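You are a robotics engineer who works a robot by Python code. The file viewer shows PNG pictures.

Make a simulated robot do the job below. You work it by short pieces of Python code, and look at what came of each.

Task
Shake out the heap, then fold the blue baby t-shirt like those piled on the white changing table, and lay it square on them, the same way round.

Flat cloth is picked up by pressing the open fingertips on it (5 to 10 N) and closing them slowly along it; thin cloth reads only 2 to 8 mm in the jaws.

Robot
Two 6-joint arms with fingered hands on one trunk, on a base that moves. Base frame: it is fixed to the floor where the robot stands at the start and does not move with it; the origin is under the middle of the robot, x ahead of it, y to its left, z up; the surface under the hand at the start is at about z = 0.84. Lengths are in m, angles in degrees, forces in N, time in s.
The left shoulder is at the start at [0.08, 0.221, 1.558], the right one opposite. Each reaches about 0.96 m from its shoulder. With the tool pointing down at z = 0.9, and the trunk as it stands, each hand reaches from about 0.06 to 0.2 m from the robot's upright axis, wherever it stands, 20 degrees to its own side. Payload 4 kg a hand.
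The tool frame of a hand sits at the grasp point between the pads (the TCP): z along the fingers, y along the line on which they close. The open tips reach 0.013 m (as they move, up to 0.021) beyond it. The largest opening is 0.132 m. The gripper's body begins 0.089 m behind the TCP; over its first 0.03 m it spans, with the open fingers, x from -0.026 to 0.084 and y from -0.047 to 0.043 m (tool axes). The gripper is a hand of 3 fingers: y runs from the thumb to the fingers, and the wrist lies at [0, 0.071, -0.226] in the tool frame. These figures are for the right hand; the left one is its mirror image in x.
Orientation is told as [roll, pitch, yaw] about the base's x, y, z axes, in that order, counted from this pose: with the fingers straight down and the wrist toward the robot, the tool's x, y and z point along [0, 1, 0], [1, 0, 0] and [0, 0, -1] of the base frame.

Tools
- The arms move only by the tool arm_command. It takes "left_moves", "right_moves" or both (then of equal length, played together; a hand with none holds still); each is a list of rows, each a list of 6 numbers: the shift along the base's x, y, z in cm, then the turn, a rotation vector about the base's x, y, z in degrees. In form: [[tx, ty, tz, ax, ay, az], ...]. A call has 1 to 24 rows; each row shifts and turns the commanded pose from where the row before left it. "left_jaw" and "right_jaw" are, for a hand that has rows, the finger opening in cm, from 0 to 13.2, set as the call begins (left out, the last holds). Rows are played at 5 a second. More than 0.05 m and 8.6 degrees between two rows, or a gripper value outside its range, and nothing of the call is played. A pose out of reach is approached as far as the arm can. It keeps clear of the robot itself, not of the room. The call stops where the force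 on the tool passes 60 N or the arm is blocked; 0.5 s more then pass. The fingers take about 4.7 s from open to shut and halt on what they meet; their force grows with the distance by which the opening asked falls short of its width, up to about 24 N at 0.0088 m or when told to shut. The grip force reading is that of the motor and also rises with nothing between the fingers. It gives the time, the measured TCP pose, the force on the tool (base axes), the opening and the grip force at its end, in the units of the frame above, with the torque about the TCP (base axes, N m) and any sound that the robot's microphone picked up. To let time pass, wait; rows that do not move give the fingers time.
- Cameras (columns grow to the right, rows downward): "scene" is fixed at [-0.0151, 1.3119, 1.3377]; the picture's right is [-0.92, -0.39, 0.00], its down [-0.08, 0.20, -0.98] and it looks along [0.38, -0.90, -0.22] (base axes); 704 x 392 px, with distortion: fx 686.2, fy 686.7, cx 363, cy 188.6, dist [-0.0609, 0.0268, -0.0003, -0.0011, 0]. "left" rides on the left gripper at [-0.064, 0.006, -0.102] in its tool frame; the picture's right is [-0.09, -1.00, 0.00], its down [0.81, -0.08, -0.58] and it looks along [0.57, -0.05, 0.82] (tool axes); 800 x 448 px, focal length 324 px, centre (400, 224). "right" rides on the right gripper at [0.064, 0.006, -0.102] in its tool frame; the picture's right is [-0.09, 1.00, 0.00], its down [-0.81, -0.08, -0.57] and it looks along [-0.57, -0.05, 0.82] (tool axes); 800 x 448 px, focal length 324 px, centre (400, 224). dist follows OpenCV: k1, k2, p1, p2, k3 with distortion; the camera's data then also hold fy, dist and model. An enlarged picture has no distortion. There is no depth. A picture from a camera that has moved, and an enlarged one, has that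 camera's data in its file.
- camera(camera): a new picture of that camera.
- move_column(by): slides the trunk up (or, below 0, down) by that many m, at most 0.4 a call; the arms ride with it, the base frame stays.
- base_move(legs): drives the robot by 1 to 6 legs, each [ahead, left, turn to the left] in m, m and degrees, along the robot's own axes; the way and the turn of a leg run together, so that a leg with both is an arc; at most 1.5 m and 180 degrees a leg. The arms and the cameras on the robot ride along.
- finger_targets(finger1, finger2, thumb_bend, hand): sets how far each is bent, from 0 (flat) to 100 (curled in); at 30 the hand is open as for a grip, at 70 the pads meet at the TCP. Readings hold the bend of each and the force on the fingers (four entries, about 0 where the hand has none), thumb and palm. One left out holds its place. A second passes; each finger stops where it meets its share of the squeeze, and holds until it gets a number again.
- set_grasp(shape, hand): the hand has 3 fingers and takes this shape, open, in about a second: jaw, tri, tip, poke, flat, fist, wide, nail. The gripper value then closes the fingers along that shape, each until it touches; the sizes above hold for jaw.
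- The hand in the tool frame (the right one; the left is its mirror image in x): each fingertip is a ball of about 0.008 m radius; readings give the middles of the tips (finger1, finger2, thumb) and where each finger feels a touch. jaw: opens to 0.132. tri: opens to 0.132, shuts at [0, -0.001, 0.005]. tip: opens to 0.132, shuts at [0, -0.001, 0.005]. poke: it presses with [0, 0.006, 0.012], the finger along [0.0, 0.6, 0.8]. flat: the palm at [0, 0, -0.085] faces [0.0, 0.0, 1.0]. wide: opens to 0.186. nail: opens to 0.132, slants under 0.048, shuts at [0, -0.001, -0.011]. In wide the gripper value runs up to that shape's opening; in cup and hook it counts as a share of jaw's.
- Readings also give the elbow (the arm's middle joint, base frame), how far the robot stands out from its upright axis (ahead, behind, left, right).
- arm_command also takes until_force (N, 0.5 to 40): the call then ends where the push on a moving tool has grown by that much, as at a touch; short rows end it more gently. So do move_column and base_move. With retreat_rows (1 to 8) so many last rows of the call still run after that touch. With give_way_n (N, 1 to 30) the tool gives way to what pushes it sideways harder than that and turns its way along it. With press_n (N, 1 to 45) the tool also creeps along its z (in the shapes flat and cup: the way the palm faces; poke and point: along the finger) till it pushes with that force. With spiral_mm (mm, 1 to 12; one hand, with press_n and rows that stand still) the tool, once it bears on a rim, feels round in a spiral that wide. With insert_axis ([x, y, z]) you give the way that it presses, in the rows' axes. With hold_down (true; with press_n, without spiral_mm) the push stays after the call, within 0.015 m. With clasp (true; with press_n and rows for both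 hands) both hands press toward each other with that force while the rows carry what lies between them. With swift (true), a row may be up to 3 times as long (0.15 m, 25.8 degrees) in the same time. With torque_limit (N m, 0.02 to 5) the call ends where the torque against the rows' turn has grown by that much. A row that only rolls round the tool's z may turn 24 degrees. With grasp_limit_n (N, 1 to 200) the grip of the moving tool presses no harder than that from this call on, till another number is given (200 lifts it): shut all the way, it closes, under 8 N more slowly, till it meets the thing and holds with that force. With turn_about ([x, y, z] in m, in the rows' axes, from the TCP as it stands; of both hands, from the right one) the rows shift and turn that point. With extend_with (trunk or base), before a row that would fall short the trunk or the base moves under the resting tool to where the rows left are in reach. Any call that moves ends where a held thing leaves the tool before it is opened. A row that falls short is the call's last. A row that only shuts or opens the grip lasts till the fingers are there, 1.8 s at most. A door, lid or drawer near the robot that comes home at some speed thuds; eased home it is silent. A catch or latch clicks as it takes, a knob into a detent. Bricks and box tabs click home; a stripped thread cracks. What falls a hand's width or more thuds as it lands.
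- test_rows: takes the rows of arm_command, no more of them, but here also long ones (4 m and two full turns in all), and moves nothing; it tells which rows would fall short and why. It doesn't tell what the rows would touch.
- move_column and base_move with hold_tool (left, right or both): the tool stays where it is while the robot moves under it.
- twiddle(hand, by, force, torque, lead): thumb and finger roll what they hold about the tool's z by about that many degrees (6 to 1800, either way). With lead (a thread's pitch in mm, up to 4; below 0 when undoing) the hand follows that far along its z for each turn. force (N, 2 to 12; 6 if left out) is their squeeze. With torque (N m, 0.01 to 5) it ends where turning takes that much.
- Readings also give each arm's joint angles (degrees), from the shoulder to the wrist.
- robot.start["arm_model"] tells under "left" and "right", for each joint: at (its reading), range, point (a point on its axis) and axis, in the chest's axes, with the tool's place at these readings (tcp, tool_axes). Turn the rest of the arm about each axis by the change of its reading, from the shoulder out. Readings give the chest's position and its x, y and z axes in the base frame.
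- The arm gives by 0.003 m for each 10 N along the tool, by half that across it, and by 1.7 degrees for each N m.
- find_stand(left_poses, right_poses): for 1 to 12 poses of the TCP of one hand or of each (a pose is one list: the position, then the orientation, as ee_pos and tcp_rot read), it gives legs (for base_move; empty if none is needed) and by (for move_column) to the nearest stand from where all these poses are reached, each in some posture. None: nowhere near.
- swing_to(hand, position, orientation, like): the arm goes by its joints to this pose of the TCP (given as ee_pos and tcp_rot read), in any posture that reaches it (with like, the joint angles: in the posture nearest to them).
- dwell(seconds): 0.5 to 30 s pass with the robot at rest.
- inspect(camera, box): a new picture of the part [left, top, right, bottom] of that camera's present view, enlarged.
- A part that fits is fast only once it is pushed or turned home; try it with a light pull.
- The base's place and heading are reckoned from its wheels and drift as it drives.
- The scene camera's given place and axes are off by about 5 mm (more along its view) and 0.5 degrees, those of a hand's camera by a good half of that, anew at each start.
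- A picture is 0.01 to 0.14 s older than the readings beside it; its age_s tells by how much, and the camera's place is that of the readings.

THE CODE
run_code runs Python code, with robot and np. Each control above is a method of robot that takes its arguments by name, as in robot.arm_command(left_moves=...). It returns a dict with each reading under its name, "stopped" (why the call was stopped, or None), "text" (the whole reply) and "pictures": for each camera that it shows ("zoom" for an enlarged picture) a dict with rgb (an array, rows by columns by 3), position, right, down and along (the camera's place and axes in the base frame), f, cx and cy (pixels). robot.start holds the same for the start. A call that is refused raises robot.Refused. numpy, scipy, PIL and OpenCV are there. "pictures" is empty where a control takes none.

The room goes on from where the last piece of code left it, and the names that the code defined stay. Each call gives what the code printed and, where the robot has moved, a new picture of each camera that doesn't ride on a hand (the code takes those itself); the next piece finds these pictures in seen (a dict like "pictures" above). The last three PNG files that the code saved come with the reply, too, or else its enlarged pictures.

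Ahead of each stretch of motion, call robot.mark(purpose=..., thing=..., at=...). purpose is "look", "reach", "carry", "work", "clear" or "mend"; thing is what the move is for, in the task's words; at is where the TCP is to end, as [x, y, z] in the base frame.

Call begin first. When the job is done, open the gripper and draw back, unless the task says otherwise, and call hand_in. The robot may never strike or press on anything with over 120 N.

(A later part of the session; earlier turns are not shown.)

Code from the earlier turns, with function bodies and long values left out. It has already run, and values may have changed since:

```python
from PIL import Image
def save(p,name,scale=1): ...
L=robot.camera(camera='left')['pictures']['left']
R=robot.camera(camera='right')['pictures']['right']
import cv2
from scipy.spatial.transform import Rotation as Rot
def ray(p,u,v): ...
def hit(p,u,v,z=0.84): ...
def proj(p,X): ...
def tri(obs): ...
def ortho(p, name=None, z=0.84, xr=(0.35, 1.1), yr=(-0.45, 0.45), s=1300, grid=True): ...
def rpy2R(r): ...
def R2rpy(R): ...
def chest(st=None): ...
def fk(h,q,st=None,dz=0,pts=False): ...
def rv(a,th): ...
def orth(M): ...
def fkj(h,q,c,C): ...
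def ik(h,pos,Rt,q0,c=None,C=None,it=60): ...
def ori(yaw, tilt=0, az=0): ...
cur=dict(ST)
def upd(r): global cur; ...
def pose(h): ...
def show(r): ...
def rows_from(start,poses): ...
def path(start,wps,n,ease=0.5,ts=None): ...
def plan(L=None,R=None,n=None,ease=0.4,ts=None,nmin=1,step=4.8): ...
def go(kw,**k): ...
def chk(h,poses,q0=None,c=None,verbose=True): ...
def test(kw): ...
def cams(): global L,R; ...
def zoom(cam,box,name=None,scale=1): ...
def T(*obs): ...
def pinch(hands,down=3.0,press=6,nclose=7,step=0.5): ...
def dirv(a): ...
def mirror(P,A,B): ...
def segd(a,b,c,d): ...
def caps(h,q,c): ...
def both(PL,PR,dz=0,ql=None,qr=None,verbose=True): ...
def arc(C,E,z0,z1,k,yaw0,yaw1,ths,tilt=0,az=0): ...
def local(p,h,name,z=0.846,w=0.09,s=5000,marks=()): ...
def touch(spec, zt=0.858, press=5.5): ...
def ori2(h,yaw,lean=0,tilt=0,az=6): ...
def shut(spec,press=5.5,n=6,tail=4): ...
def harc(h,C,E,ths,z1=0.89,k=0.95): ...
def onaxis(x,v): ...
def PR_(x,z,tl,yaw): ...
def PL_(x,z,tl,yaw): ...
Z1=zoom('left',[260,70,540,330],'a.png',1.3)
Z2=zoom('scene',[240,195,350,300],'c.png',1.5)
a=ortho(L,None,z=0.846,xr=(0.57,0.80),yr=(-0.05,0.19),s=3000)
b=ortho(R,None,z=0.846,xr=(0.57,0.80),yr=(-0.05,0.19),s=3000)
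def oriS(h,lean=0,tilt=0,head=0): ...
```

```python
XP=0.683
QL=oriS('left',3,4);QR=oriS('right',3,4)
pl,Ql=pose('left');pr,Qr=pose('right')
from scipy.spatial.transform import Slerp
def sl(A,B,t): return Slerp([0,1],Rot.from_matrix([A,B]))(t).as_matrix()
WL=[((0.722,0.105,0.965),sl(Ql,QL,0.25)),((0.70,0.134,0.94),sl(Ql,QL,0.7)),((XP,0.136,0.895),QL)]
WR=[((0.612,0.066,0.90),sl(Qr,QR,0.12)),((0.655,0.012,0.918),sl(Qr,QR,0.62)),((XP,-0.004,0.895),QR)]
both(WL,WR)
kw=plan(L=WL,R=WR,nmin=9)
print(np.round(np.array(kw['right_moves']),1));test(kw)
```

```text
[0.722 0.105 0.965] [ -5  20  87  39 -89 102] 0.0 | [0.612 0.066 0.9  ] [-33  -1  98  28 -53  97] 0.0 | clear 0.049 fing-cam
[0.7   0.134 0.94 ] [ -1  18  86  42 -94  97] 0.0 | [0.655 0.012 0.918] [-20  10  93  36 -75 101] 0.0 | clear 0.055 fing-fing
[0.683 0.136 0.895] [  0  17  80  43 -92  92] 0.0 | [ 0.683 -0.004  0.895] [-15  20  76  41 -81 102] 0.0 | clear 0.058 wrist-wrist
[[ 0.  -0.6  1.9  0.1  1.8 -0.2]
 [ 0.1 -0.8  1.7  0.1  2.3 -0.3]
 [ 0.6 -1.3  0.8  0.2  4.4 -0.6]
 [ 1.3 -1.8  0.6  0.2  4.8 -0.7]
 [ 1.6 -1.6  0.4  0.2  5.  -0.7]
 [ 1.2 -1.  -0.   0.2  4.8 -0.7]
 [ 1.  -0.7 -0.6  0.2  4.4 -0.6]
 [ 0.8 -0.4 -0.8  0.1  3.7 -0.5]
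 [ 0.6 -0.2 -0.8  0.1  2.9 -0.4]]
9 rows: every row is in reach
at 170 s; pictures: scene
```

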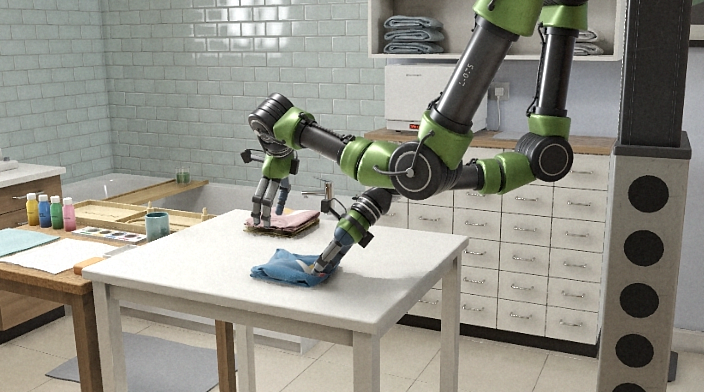

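```python
robot.mark(purpose='reach',thing='side edges of the folded blue t-shirt',at=[XP,0.136,0.857])
go(kw,left_jaw=4.2,right_jaw=4.2)
cams()
local(L,'left','a.png',z=0.85,w=0.11,s=4000);local(R,'right','b.png',z=0.85,w=0.11,s=4000)
Z=zoom('scene',[240,215,350,300],'c.png',1.5)
```

```text
t 172.1 stopped None
left [0.683 0.136 0.894] [-4.0, 3.2, 89.9] F [0.5, 0.1, 0.5] gap 0.0417 grip 0.0 ff [0.0, 0.1, 0.0, 0.0, 0.1, 0.0] q [-0.3, 16.1, 0.0, 81.5, 43.2, -92.3, 92.6]
right [ 0.683 -0.004  0.894] [4.1, 3.0, -89.9] F [-0.5, 0.1, -0.2] gap 0.0432 grip 0.0 ff [0.0, 0.1, 0.0, 0.1, 0.0, 0.1] q [-15.5, 19.1, 0.0, 77.2, 40.6, -81.1, 103.0]
at 172 s; pictures: scene, a.png, b.png, c.png
```

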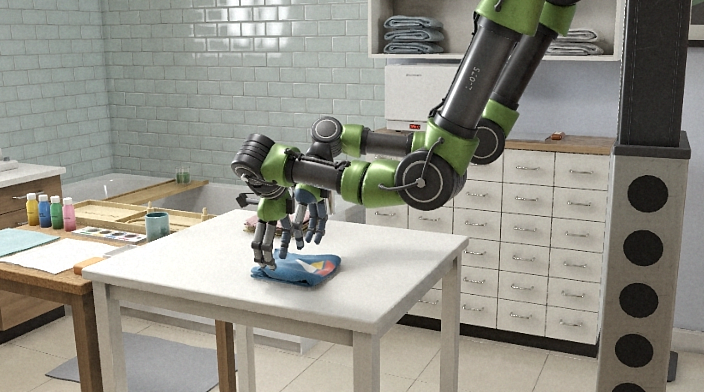

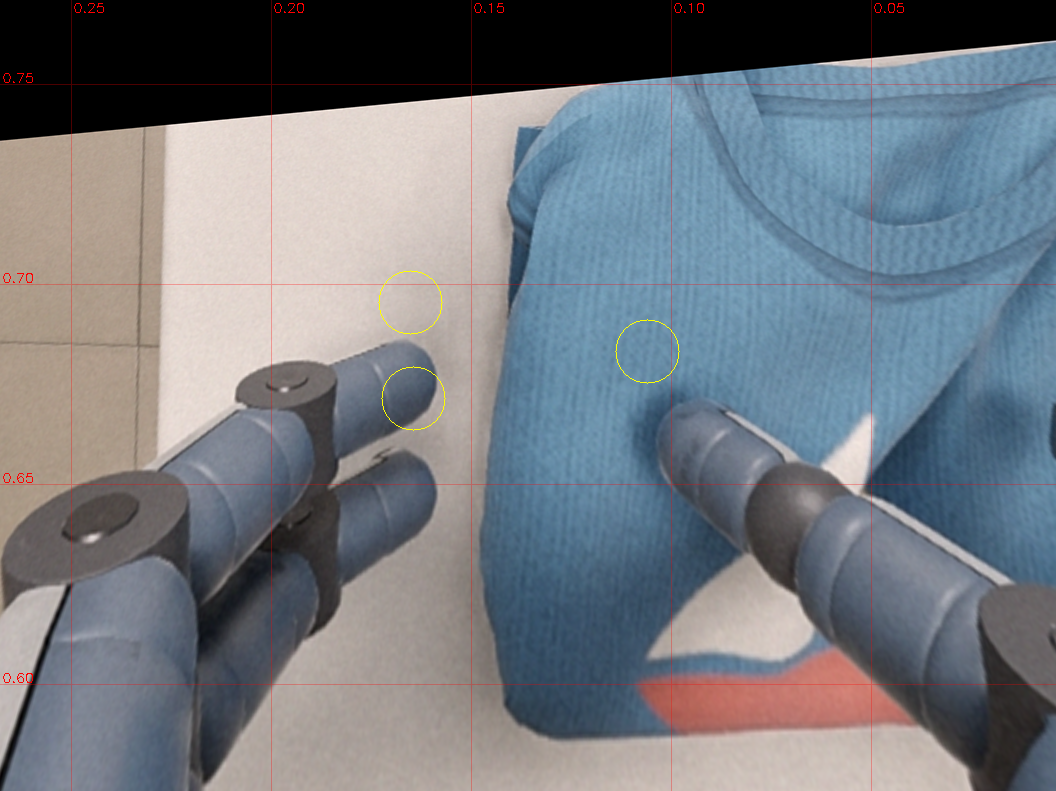

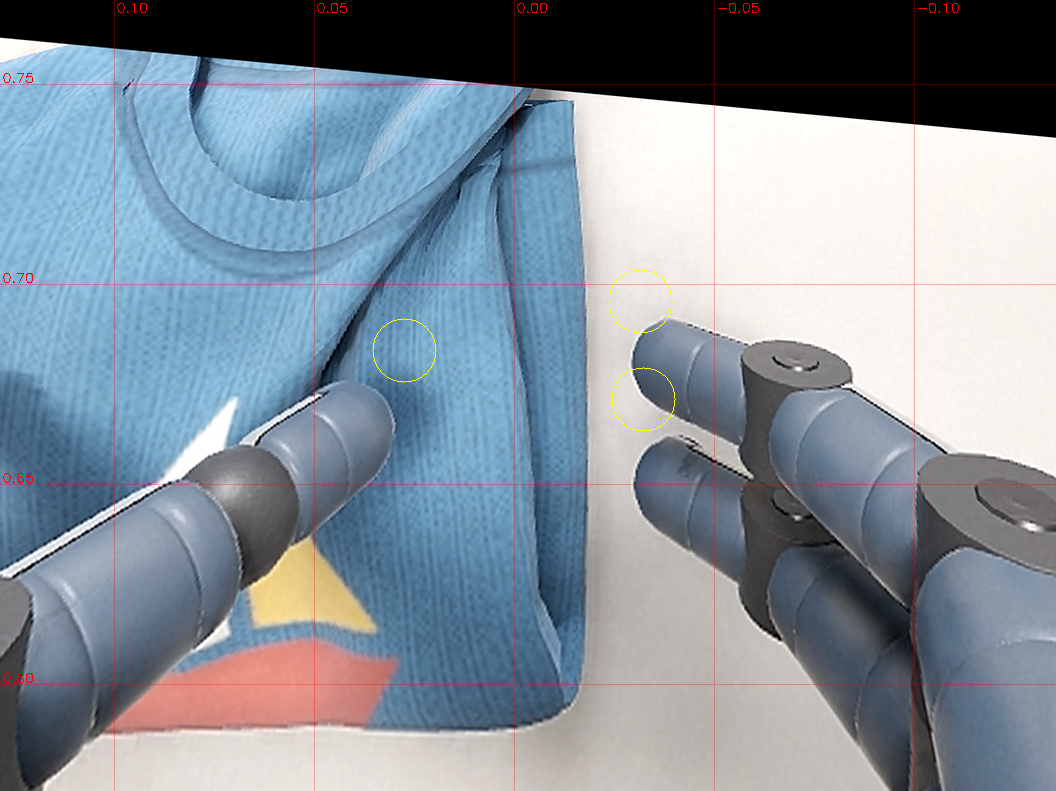

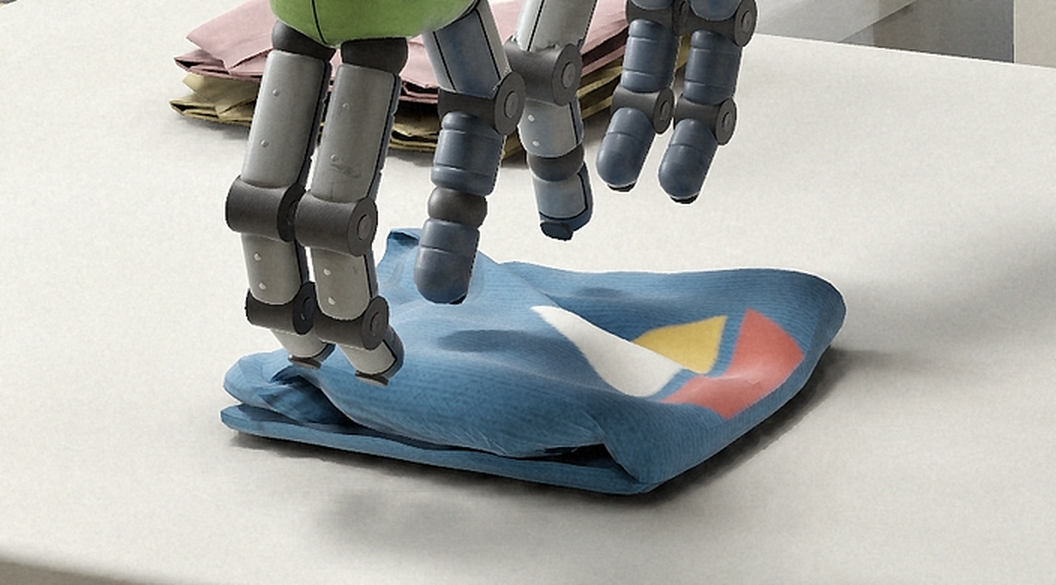

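```python
QL=oriS('left',3,0);QR=oriS('right',3,0)
kw=plan(L=[((XP,0.136,0.860),QL)],R=[((XP,-0.005,0.860),QR)],n=4,ease=0.4)
for k in kw: kw[k]+=[[0,0,-0.3,0,0,0]]*3
go(kw,until_force=4)
r=go({'left_moves':[[0]*6]*3,'right_moves':[[0]*6]*3},press_n=4.5)
print(r['left_touch'] if 'left_touch' in r else None, r.get('right_touch'))
robot.mark(purpose='work',thing='smooth the pleat out of the folded blue t-shirt',at=[XP,-0.018,0.857])
r=go({'left_moves':[[0,0.12,0,0,0,0]]*4+[[0]*6],'right_moves':[[0,-0.33,0,0,0,0]]*4+[[0]*6]},press_n=4.5)
cams()
local(L,'left','a.png',z=0.85,w=0.11,s=4000);local(R,'right','b.png',z=0.85,w=0.11,s=4000)
Z=zoom('scene',[240,215,350,300],'c.png',1.5)
```

```text
t 174.5 stopped stopped in row 7 (left hand): the force on the tool changed by as much as was asked; the commanded pose now lies on the row's line, as far along as the tool got
left [0.684 0.136 0.861] [0.0, 3.0, 89.8] F [0.4, 0.5, 3.3] gap 0.041 grip 0.0 ff [0.1, 0.0, 0.1, 0.1, 0.0, 0.0] q [-0.3, 19.2, 0.0, 71.8, 43.0, -90.5, 90.6]
right [ 0.684 -0.005  0.859] [0.1, 3.3, -90.1] F [-0.2, 0.6, 1.0] gap 0.0427 grip 0.1 ff [0.0, 0.0, 0.0, 0.1, 0.1, 0.0] q [-14.8, 22.1, 0.0, 67.0, 42.5, -79.0, 100.1]
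t 175.5 stopped None
left [0.683 0.136 0.861] [-0.1, 3.0, 89.8] F [1.0, 0.9, 3.9] gap 0.0422 grip 0.1 ff [0.1, 0.1, 0.1, 0.0, 0.1, 0.0] q [-0.3, 19.0, 0.0, 71.8, 43.0, -90.4, 90.6]
right [ 0.683 -0.004  0.858] [0.1, 3.4, -90.1] F [-0.4, 0.2, 2.4] gap 0.0432 grip 0.0 ff [0.0, 0.1, 0.0, 0.0, 0.0, 0.0] q [-14.8, 22.1, 0.0, 66.7, 42.6, -78.8, 99.9]
None None
t 177.5 stopped None
left [0.683 0.141 0.86 ] [-0.1, 3.1, 89.8] F [0.7, -1.3, 3.2] gap 0.0422 grip 0.1 ff [0.0, 0.1, 0.0, 0.0, 0.0, 0.0] q [0.3, 19.1, 0.0, 71.5, 43.0, -90.6, 89.9]
right [ 0.684 -0.017  0.858] [0.2, 3.6, -90.1] F [-0.4, 2.6, 3.9] gap 0.0433 grip 0.0 ff [0.0, 0.0, 0.1, 0.0, 0.0, 0.0] q [-13.4, 21.6, 0.0, 67.3, 42.9, -79.8, 98.9]
at 179 s; pictures: scene, a.png, b.png, c.png
```

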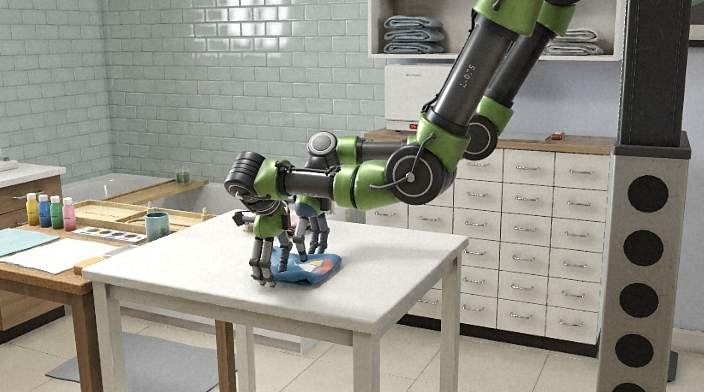

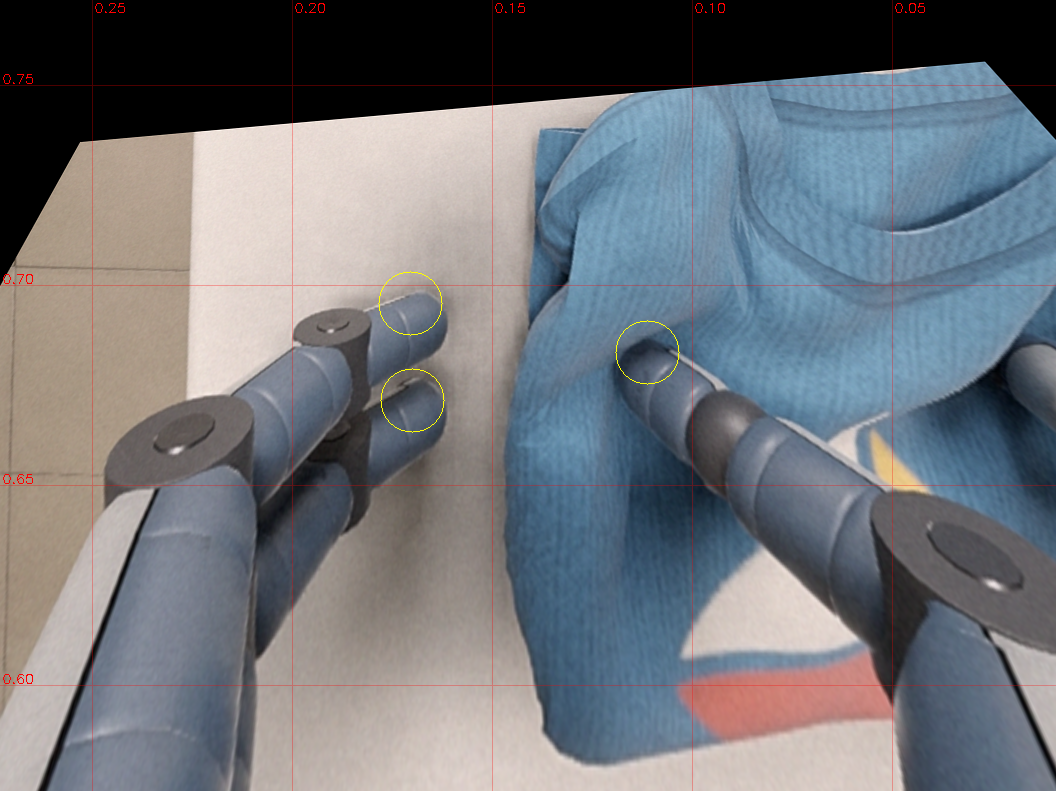

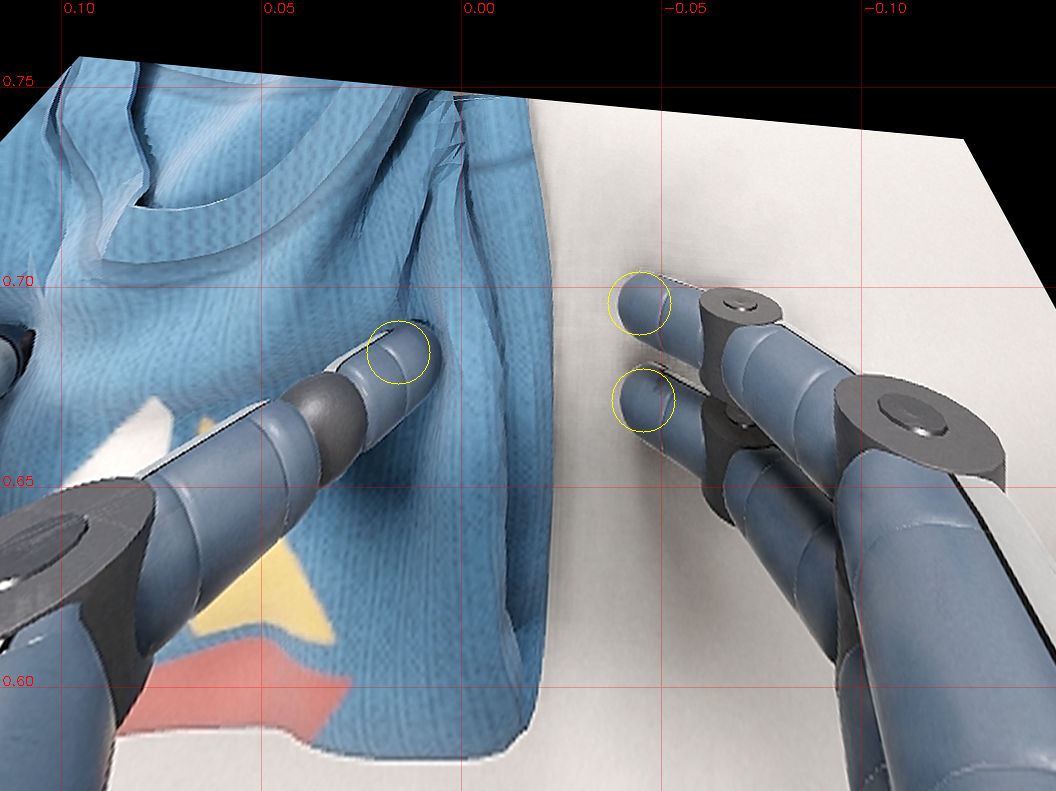

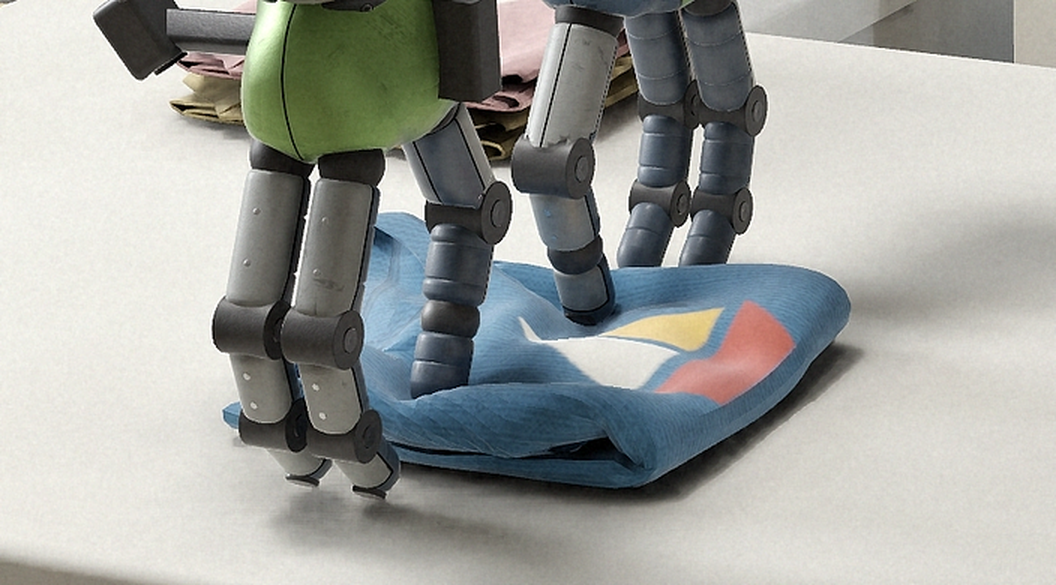

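```python
def thumb(h):
    p,Q=pose(h);return p+Q@np.array(cur[h+'_fingertips'][2])
def tips(h):
    p,Q=pose(h);return np.array([p+Q@np.array(f) for f in cur[h+'_fingertips']])
for h in('left','right'): print(h,np.round(tips(h),4),cur[h+'_ft_torque'],cur[h+'_force'])
kw={}
for h,l0,l1 in(('left',3.1,8.0),('right',3.6,6.5)):
    Pt=thumb(h);ft=np.array(cur[h+'_fingertips'][2])
    ps=[]
    for l in np.linspace(l0,l1,3)[1:]:
        Q=oriS(h,l,0);ps.append((Pt-Q@ft,Q))
    kw[h+'_moves']=rows_from(pose(h),ps)+[[0]*6]*2
print(kw)
robot.mark(purpose='reach',thing='side edges of the folded blue t-shirt',at=[XP,0.141,0.857])
r=go(kw,press_n=6)
for h in('left','right'): print(h,np.round(tips(h),4),cur[h+'_ft_torque'],cur[h+'_force'],r.get(h+'_touch'))
Z=zoom('scene',[255,250,315,295],'c.png',1.5)
```

```text
left [[0.695 0.17  0.853]
 [0.671 0.17  0.852]
 [0.683 0.111 0.858]] [-0.05, 0.07, -0.03] [0.7, -1.3, 3.2]
right [[ 0.696 -0.045  0.851]
 [ 0.672 -0.046  0.851]
 [ 0.684  0.015  0.856]] [0.18, -0.03, 0.02] [-0.4, 2.6, 3.9]
{'left_moves': [[-0.009807199454181514, 0.0053957429808099144, -0.1277730511448083, -2.4498227471954754, 0.103998779948289, 0.1924275171937454], [0.0, -0.00012044667849764323, -0.12786789013990996, -2.4499999999999984, -1.500192328955507e-16, 4.1392984668978705e-33], [0, 0, 0, 0, 0, 0], [0, 0, 0, 0, 0, 0]], 'right_moves': [[0.006959778223580848, -0.0034113838795320206, -0.08183027346884142, 1.450172255645093, 0.19817038117704297, 0.11507772908912221], [0.0, -0.0013937397360434811, -0.08178952906330306, 1.450000000000001, -8.87868929381832e-17, -3.517707059912642e-31], [0, 0, 0, 0, 0, 0], [0, 0, 0, 0, 0, 0]]}
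t 179.7 stopped None
left [0.683 0.141 0.858] [0.0, 7.7, 89.8] F [0.8, -0.1, 5.4] gap 0.0417 grip 0.0 ff [0.2, 3.2, 0.0, 0.0, 0.0, 0.0] q [2.3, 19.5, 0.0, 69.4, 47.6, -91.0, 87.4]
right [ 0.684 -0.018  0.857] [-0.1, 6.0, -89.9] F [-0.4, 0.8, 7.1] gap 0.042 grip 0.1 ff [1.8, 2.5, 0.0, 0.1, 0.1, 0.1] q [-12.2, 21.7, 0.0, 66.3, 45.6, -79.9, 97.1]
left [[0.695 0.17  0.849]
 [0.671 0.169 0.848]
 [0.683 0.111 0.859]] [0.14, 0.07, -0.04] [0.8, -0.1, 5.4] [None, [0.0119, 0.0278, 0.014], None]
right [[ 0.696 -0.045  0.85 ]
 [ 0.672 -0.046  0.849]
 [ 0.684  0.013  0.856]] [0.01, -0.01, 0.03] [-0.4, 0.8, 7.1] [[0.0127, 0.0286, 0.0136], [-0.0102, 0.0288, 0.0134], None]
at 180 s; pictures: scene, c.png
```

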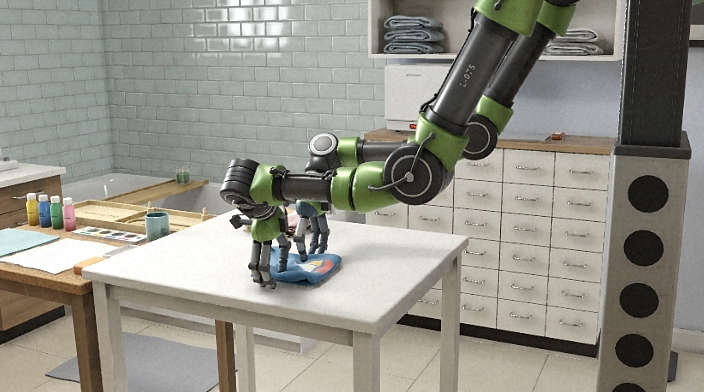

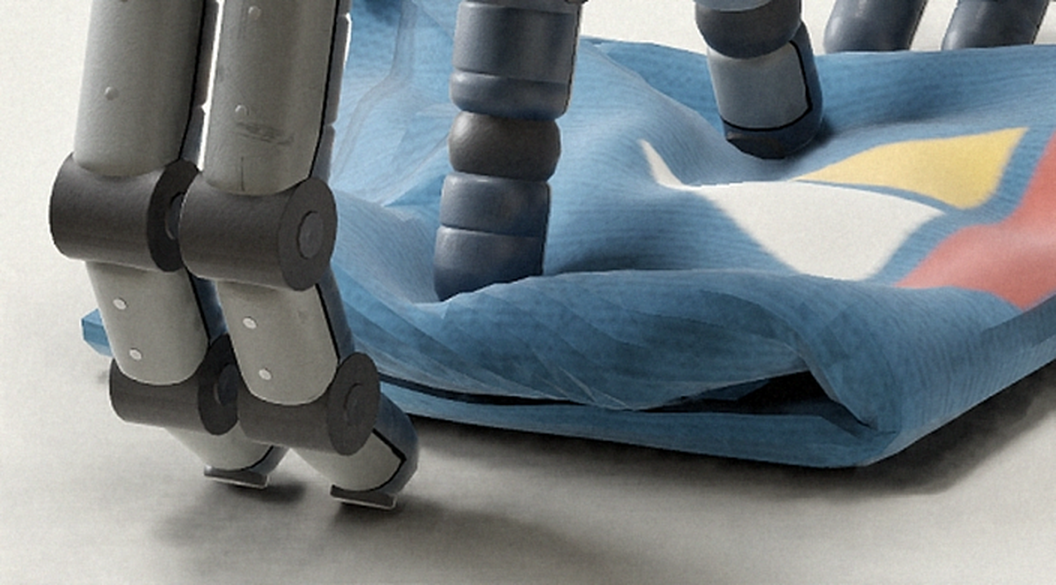

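```python
kw={}
for h,l0,l1 in(('left',7.7,17.0),('right',6.0,14.0)):
    Pt=thumb(h);ft=np.array(cur[h+'_fingertips'][2])
    ps=[]
    for t in np.linspace(0,1,7)[1:]:
        sep=0.058-(0.058-0.025)*t
        l=np.degrees(np.arcsin(np.sin(np.radians(l0))*0.058/sep))
        l=min(l,l1)
        Q=oriS(h,l,0);f=ft.copy();f[1]=ft[1]+(0.058-sep)/2
        ps.append((Pt-Q@f,Q))
    kw[h+'_moves']=rows_from(pose(h),ps)+[[0]*6]*5
print(np.round(kw['left_moves'],2));print(np.round(kw['right_moves'],2))
robot.mark(purpose='reach',thing='grip the folded blue t-shirt by its sides',at=[XP,0.124,0.857])
r=go(kw,press_n=6,left_jaw=0,right_jaw=0)
for h in('left','right'): print(h,np.round(tips(h),4),cur[h+'_fingertips'],r.get(h+'_touch'))
cams()
save(L,'a.png',1.5);save(R,'b.png',1.5)
Z=zoom('scene',[240,225,350,300],'c.png',1.5)
```

```text
[[-0.01 -0.27 -0.   -0.81  0.    0.2 ]
 [ 0.   -0.27 -0.   -1.   -0.   -0.  ]
 [ 0.   -0.27 -0.   -1.28 -0.    0.  ]
 [ 0.   -0.27 -0.   -1.67 -0.   -0.  ]
 [ 0.   -0.27 -0.01 -2.29 -0.    0.  ]
 [ 0.   -0.27  0.02 -2.24 -0.   -0.  ]
 [ 0.    0.    0.    0.    0.    0.  ]
 [ 0.    0.    0.    0.    0.    0.  ]
 [ 0.    0.    0.    0.    0.    0.  ]
 [ 0.    0.    0.    0.    0.    0.  ]
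 [ 0.    0.    0.    0.    0.    0.  ]]
[[-0.01  0.27 -0.    0.63 -0.1  -0.11]
 [ 0.    0.27 -0.    0.78 -0.   -0.  ]
 [ 0.    0.27 -0.    0.99 -0.    0.  ]
 [ 0.    0.27 -0.    1.29 -0.   -0.  ]
 [ 0.    0.27 -0.01  1.77 -0.   -0.  ]
 [ 0.    0.27 -0.01  2.53 -0.    0.  ]
 [ 0.    0.    0.    0.    0.    0.  ]
 [ 0.    0.    0.    0.    0.    0.  ]
 [ 0.    0.    0.    0.    0.    0.  ]
 [ 0.    0.    0.    0.    0.    0.  ]
 [ 0.    0.    0.    0.    0.    0.  ]]
t 182.8 stopped None
left [0.683 0.125 0.857] [0.3, 17.1, 90.2] F [-0.1, 0.3, 4.2] gap 0.0 grip 24.2 ff [0.1, 0.0, 0.0, 0.1, 0.0, 0.0] q [4.3, 20.3, 0.0, 64.9, 56.9, -91.0, 83.8]
right [ 0.683 -0.     0.853] [-0.1, 14.1, -90.0] F [-0.2, -0.3, 4.0] gap 0.0109 grip 24.1 ff [0.0, 0.1, 0.1, 0.1, 0.0, 0.0] q [-10.9, 21.7, 0.0, 63.2, 54.4, -78.2, 92.2]
left [[0.695 0.128 0.851]
 [0.671 0.129 0.851]
 [0.682 0.114 0.857]] [[-0.0117, 0.0049, 0.0056], [0.0123, 0.0055, 0.0055], [0.0006, -0.0106, 0.004]] None
right [[0.695 0.001 0.852]
 [0.672 0.003 0.851]
 [0.683 0.02  0.857]] [[0.0118, -0.0013, 0.0019], [-0.0117, -0.0024, 0.003], [-0.0003, -0.0206, 0.0017]] None
at 183 s; pictures: scene, a.png, b.png, c.png
```

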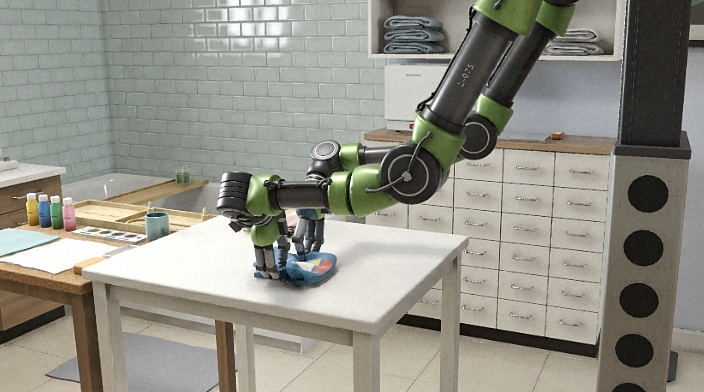

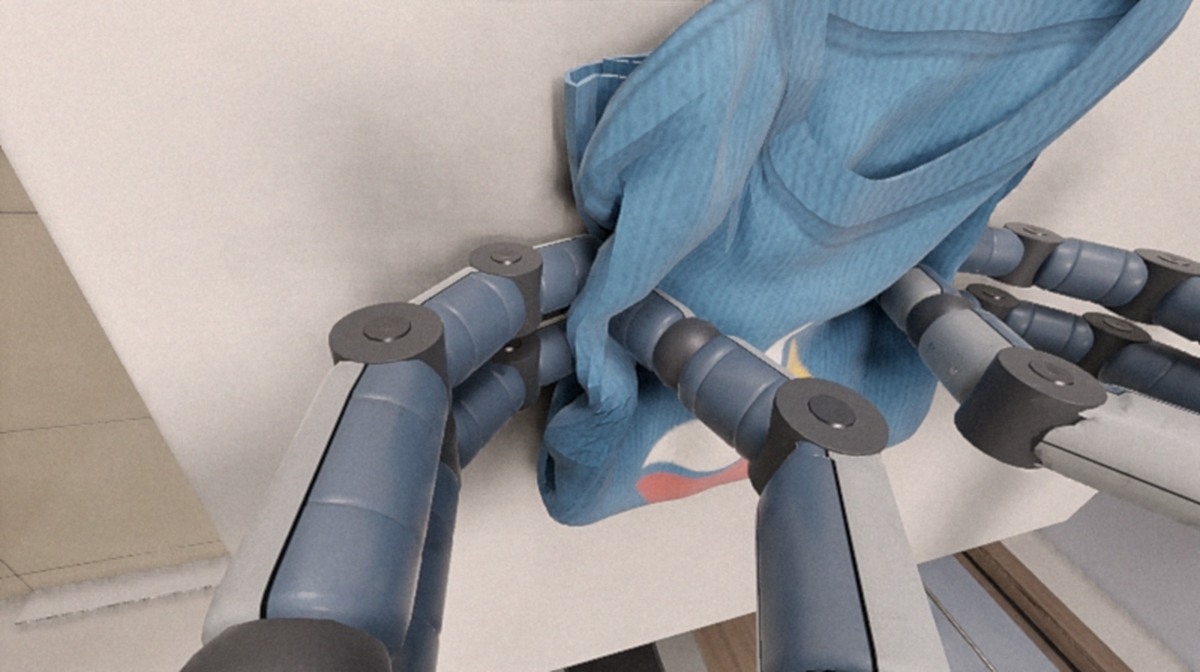

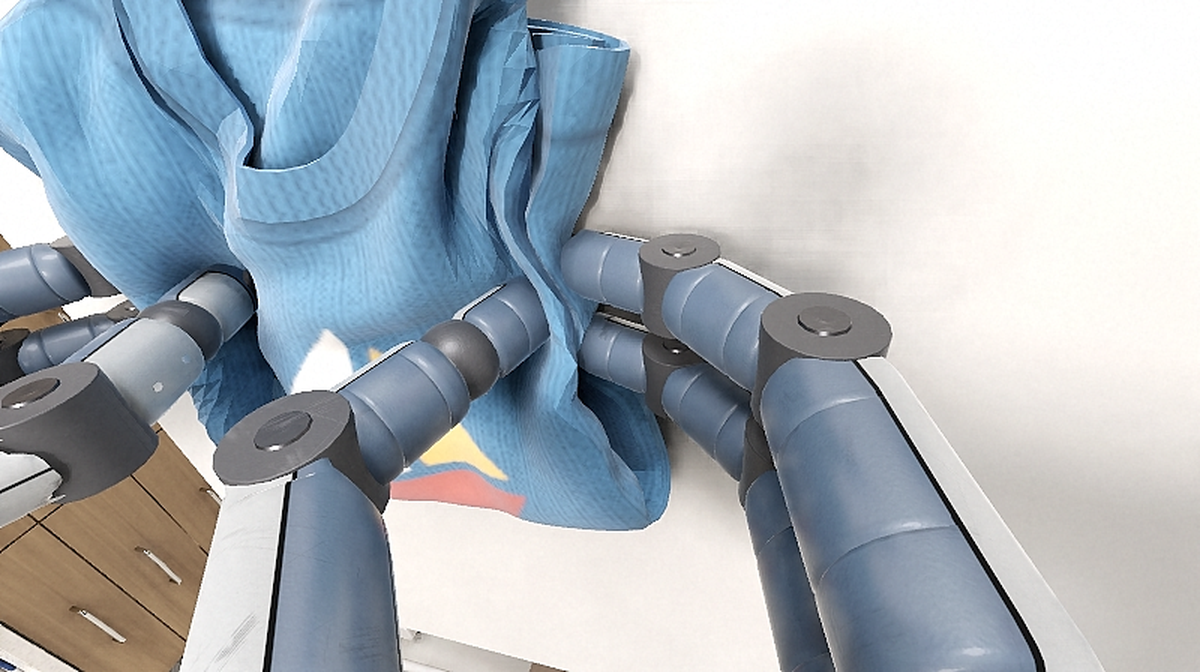

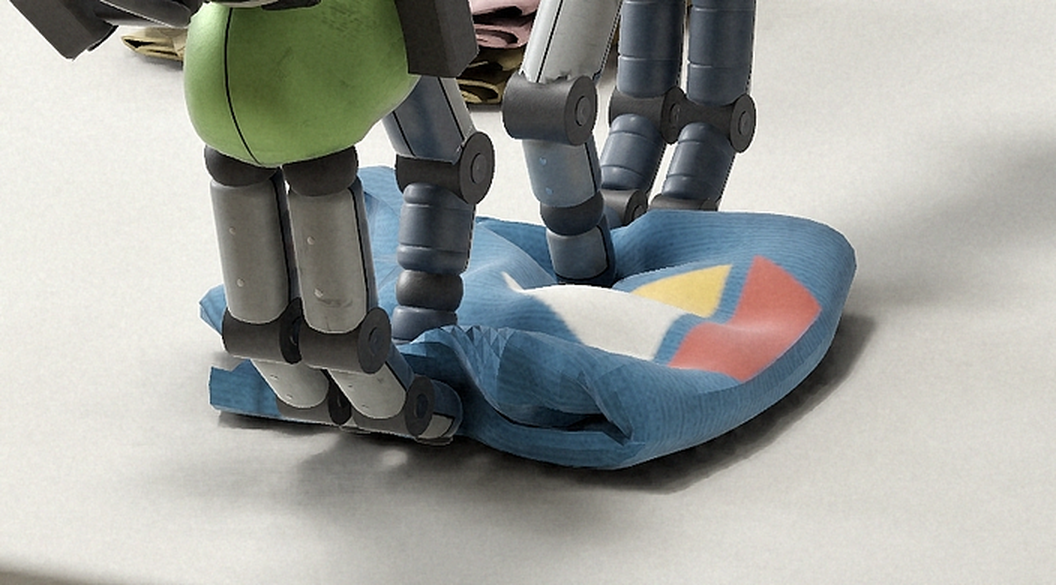

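```python
FT={h:np.array(cur[h+'_fingertips'][2]) for h in('left','right')}
def tp(h,Pt,lean,tilt=0,head=0):
    Q=oriS(h,lean,tilt,head);return (np.array(Pt)-Q@FT[h],Q)
tl,tr=thumb('left'),thumb('right')
kw=plan(L=[tp('left',tl+[0,0,0.02],22),tp('left',tl+[0,0,0.05],33)],R=[tp('right',tr+[0,0,0.02],20),tp('right',tr+[0,0,0.05],33)],n=6)
robot.mark(purpose='carry',thing='folded blue t-shirt',at=[XP,0.124,0.905])
r=go(kw)
for h in('left','right'): print(h,np.round(tips(h),4),cur[h+'_fingertips'])
cams()
save(L,'a.png',1.5);save(R,'b.png',1.5)
Z=zoom('scene',[240,215,350,300],'c.png',1.5)
```

```text
t 184.8 stopped None
left [0.683 0.125 0.903] [0.1, 33.0, 90.2] F [0.6, 0.4, 0.8] gap 0.0 grip 24.0 ff [0.0, 0.0, 0.1, 0.1, 0.0, 0.0] q [9.8, 20.9, 0.0, 64.3, 72.0, -97.7, 82.4]
right [0.684 0.001 0.895] [0.0, 32.9, -89.9] F [0.5, -1.7, -0.1] gap 0.0099 grip 24.5 ff [0.1, 0.0, 0.0, 0.0, 0.0, 0.0] q [-4.5, 20.4, 0.0, 63.7, 73.4, -84.0, 85.5]
left [[0.694 0.126 0.895]
 [0.671 0.127 0.896]
 [0.683 0.116 0.904]] [[-0.0117, 0.0049, 0.0056], [0.0118, 0.0048, 0.0045], [-0.0005, -0.0084, 0.0036]]
right [[0.696 0.005 0.894]
 [0.672 0.005 0.894]
 [0.683 0.019 0.904]] [[0.0119, -0.0025, 0.0034], [-0.0117, -0.0024, 0.003], [-0.0004, -0.0203, 0.0026]]
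at 186 s; pictures: scene, a.png, b.png, c.png
```

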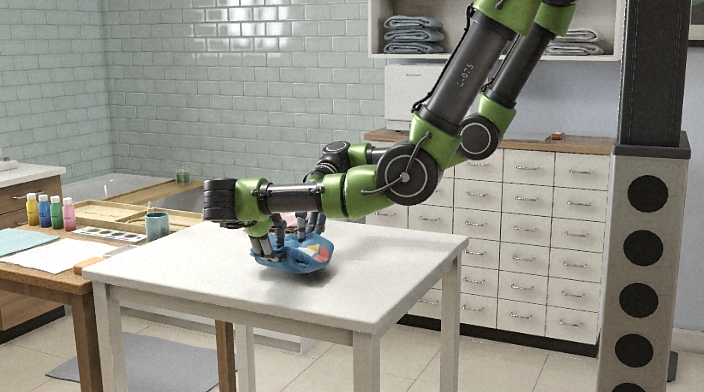

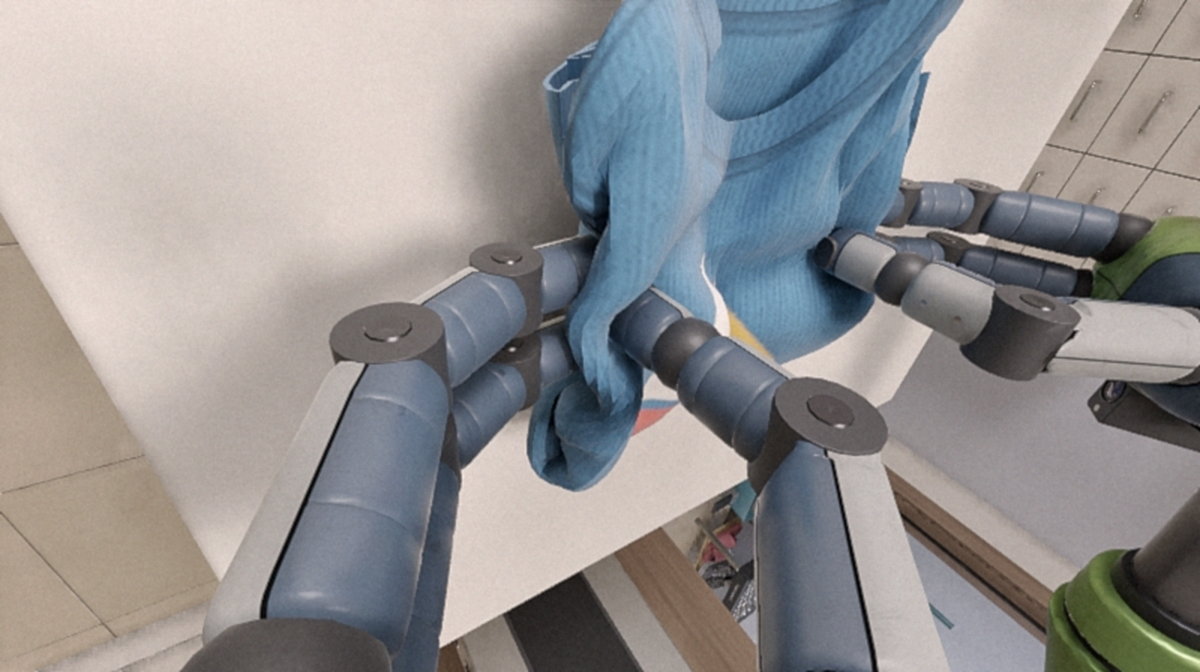

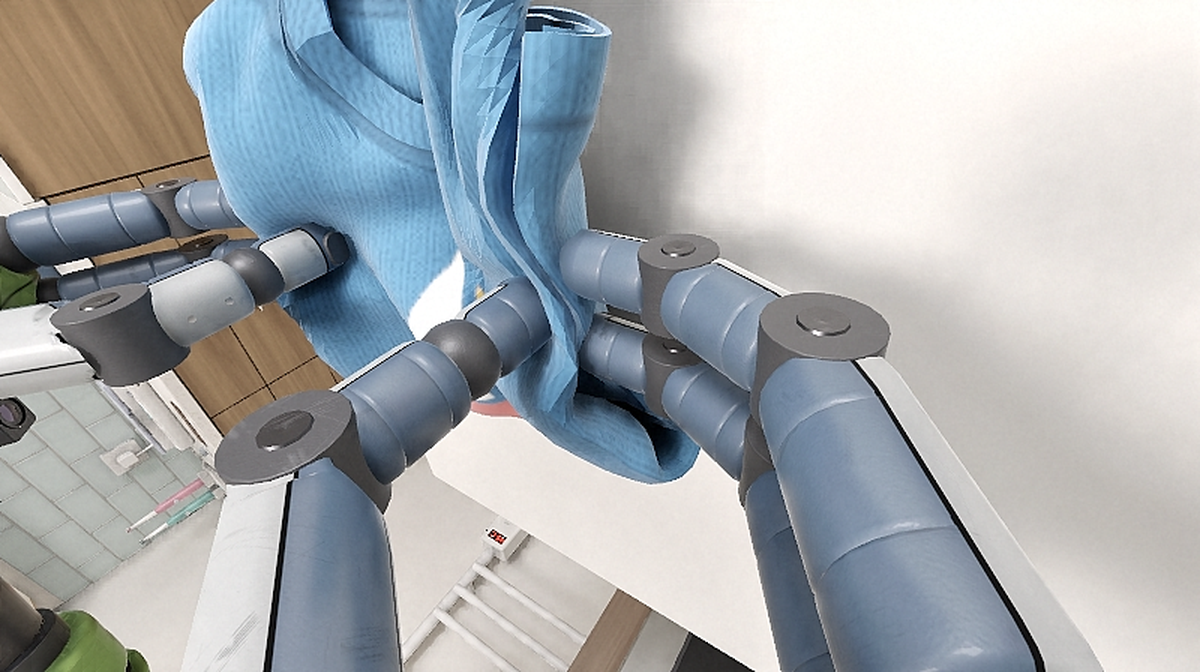

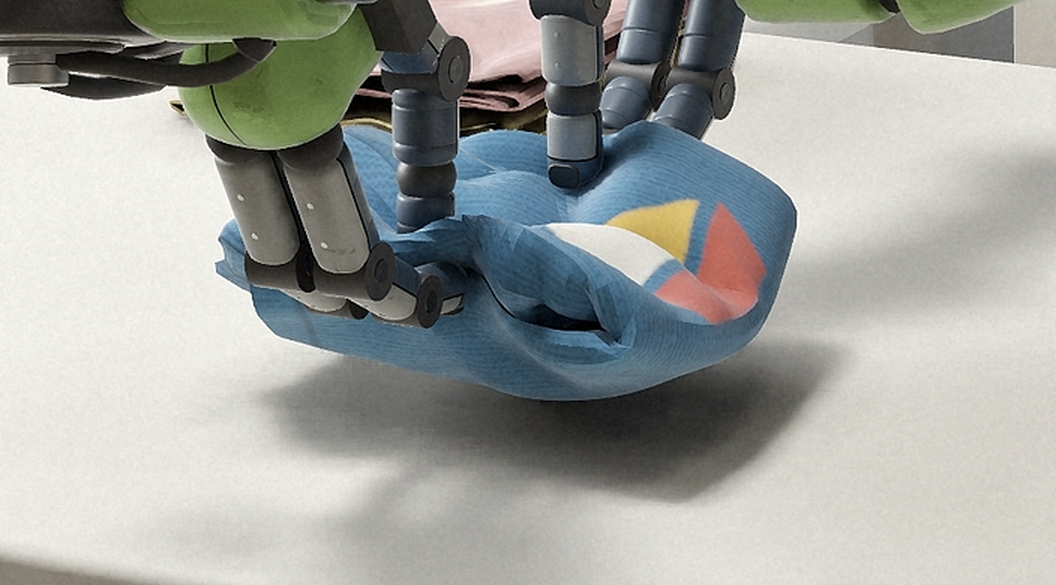

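```python
S=robot.camera(camera='scene')['pictures']['scene']
Zf=zoom('scene',[0,180,380,392],'a.png',1.8)
im=ortho(S,None,z=0.0,xr=(-0.3,2.0),yr=(-1.8,0.2),s=450,grid=False)
s=450
for x in np.arange(-0.2,2.0,0.2):
    r_=int((2.0-x)*s);cv2.line(im,(0,r_),(im.shape[1],r_),(255,0,0),1);cv2.putText(im,'%.1f'%x,(2,r_-2),0,0.5,(255,0,0),1)
for y in np.arange(-1.6,0.2,0.2):
    c_=int((0.2-y)*s);cv2.line(im,(c_,0),(c_,im.shape[0]),(255,0,0),1);cv2.putText(im,'%.1f'%y,(c_+2,14),0,0.5,(255,0,0),1)
Image.fromarray(im).save('b.png')
ortho(S,'c.png',z=0.76,xr=(0.9,2.0),yr=(-1.0,0.5),s=700)
```

```text
at 186 s; pictures: a.png, b.png, c.png
```

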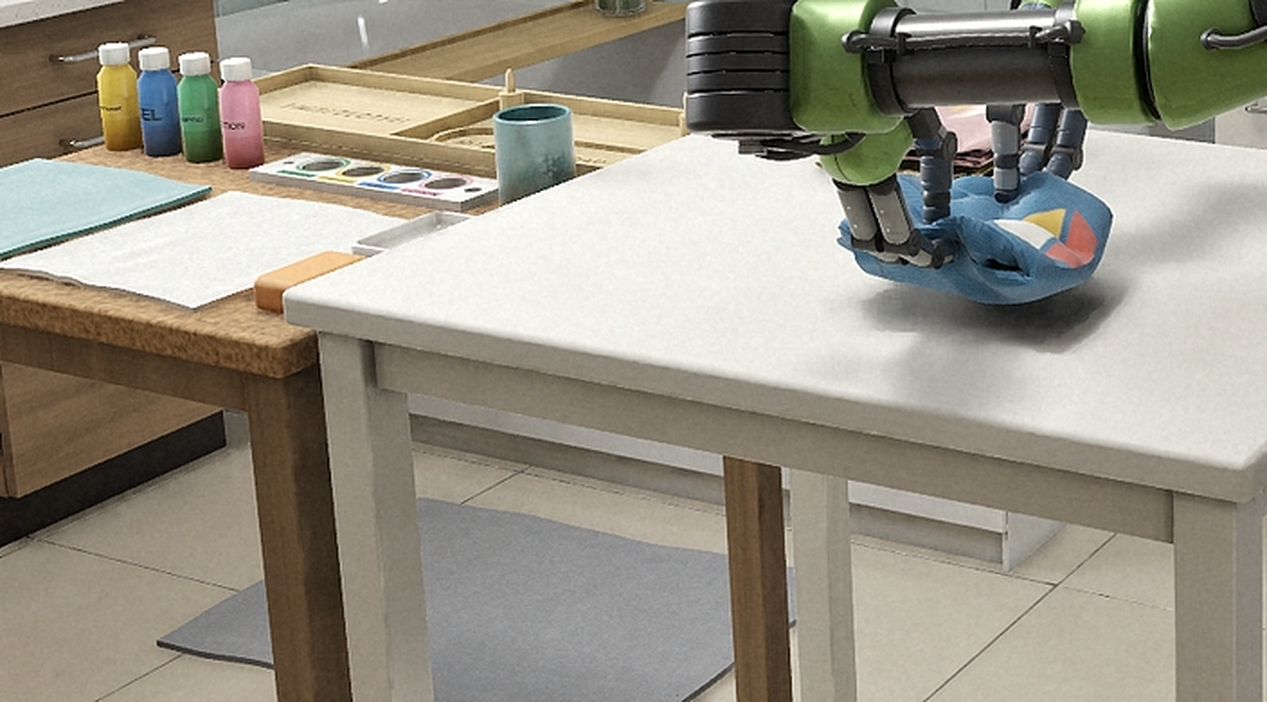

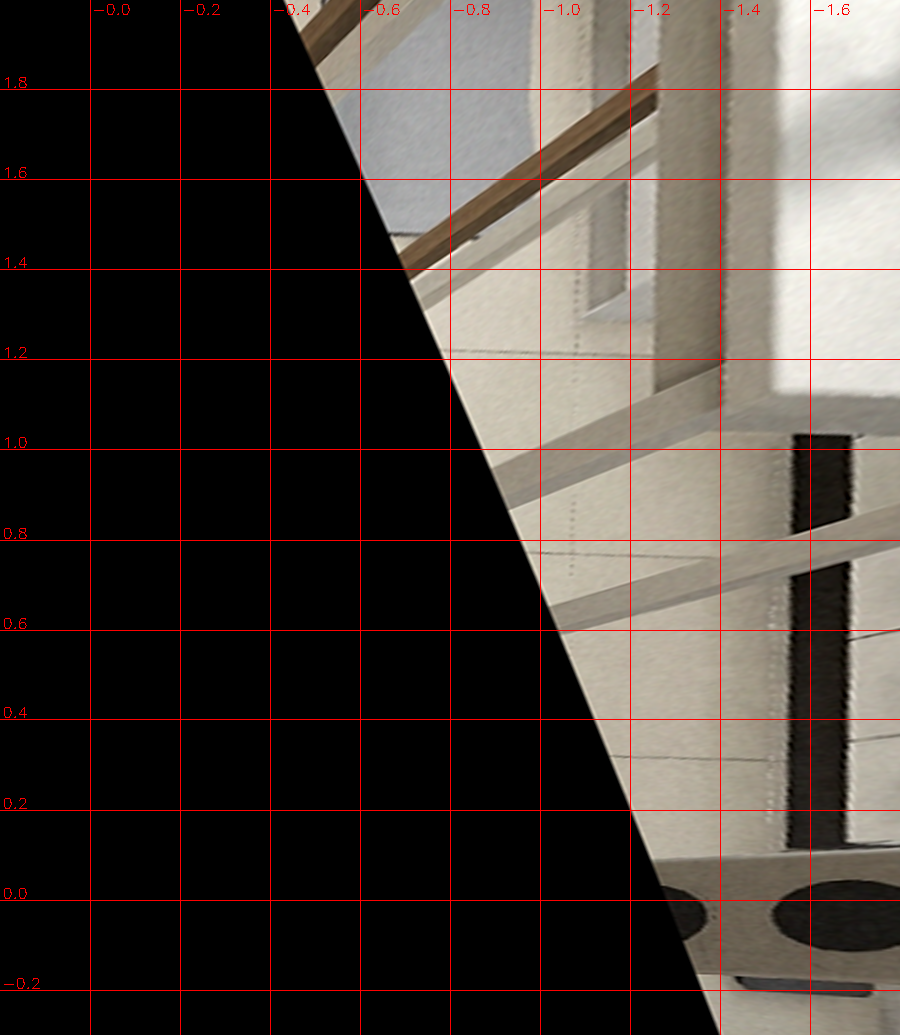

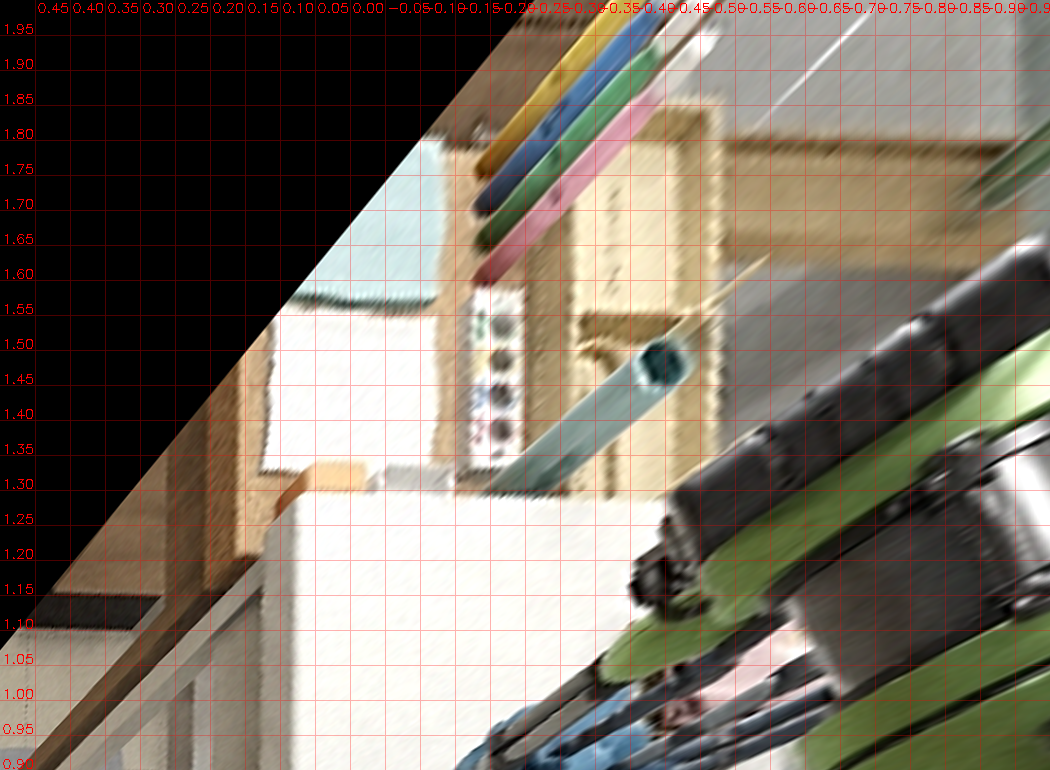

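```python
def floor(p,xr=(-1.0,1.4),yr=(-1.8,0.6),s=330):
    im=ortho(p,None,z=0.0,xr=xr,yr=yr,s=s,grid=False).copy()
    for x in np.arange(np.ceil(xr[0]*5)/5,xr[1],0.2):
        r_=int((xr[1]-x)*s);cv2.line(im,(0,r_),(im.shape[1],r_),(255,0,0),1);cv2.putText(im,'%.1f'%x,(2,r_-2),0,0.4,(255,0,0),1)
    for y in np.arange(np.ceil(yr[0]*5)/5,yr[1],0.2):
        c_=int((yr[1]-y)*s);cv2.line(im,(c_,0),(c_,im.shape[0]),(255,0,0),1);cv2.putText(im,'%.1f'%y,(c_+2,14),0,0.4,(255,0,0),1)
    return im
Image.fromarray(np.hstack([floor(L),floor(R)])).save('a.png')
st=robot.start['pictures']
print(st.keys())
Image.fromarray(np.hstack([floor(st['left']),floor(st['right'])])).save('b.png') if 'left' in st else None
save(st['scene'],'c.png',1.6)
def leg_to(a,b):
    th=np.radians(b[2]-a[2]);c,s_=np.cos(np.radians(a[2])),np.sin(np.radians(a[2]))
    d=np.array([[c,s_],[-s_,c]])@(np.array(b[:2])-a[:2])
    if abs(th)<1e-6: return [d[0],d[1],0.]
    V=np.array([[np.sin(th),-(1-np.cos(th))],[1-np.cos(th),np.sin(th)]])/th
    u=np.linalg.solve(V,d);return [u[0],u[1],np.degrees(th)]
A0=np.array(cur['robot x, y, heading']);A1=np.array([-0.03,-0.52,0.]);A2=np.array([0.876,-0.84,90.])
print(leg_to(A0,A1),leg_to(A1,A2))
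```

```text
dict_keys(['scene', 'right', 'left'])
[np.float64(-0.12764513467902086), np.float64(-0.5213116560330837), np.float64(0.1)] [np.float64(0.46024332375090465), np.float64(-0.9628981483252718), np.float64(90.0)]
at 186 s; pictures: a.png, b.png, c.png
```

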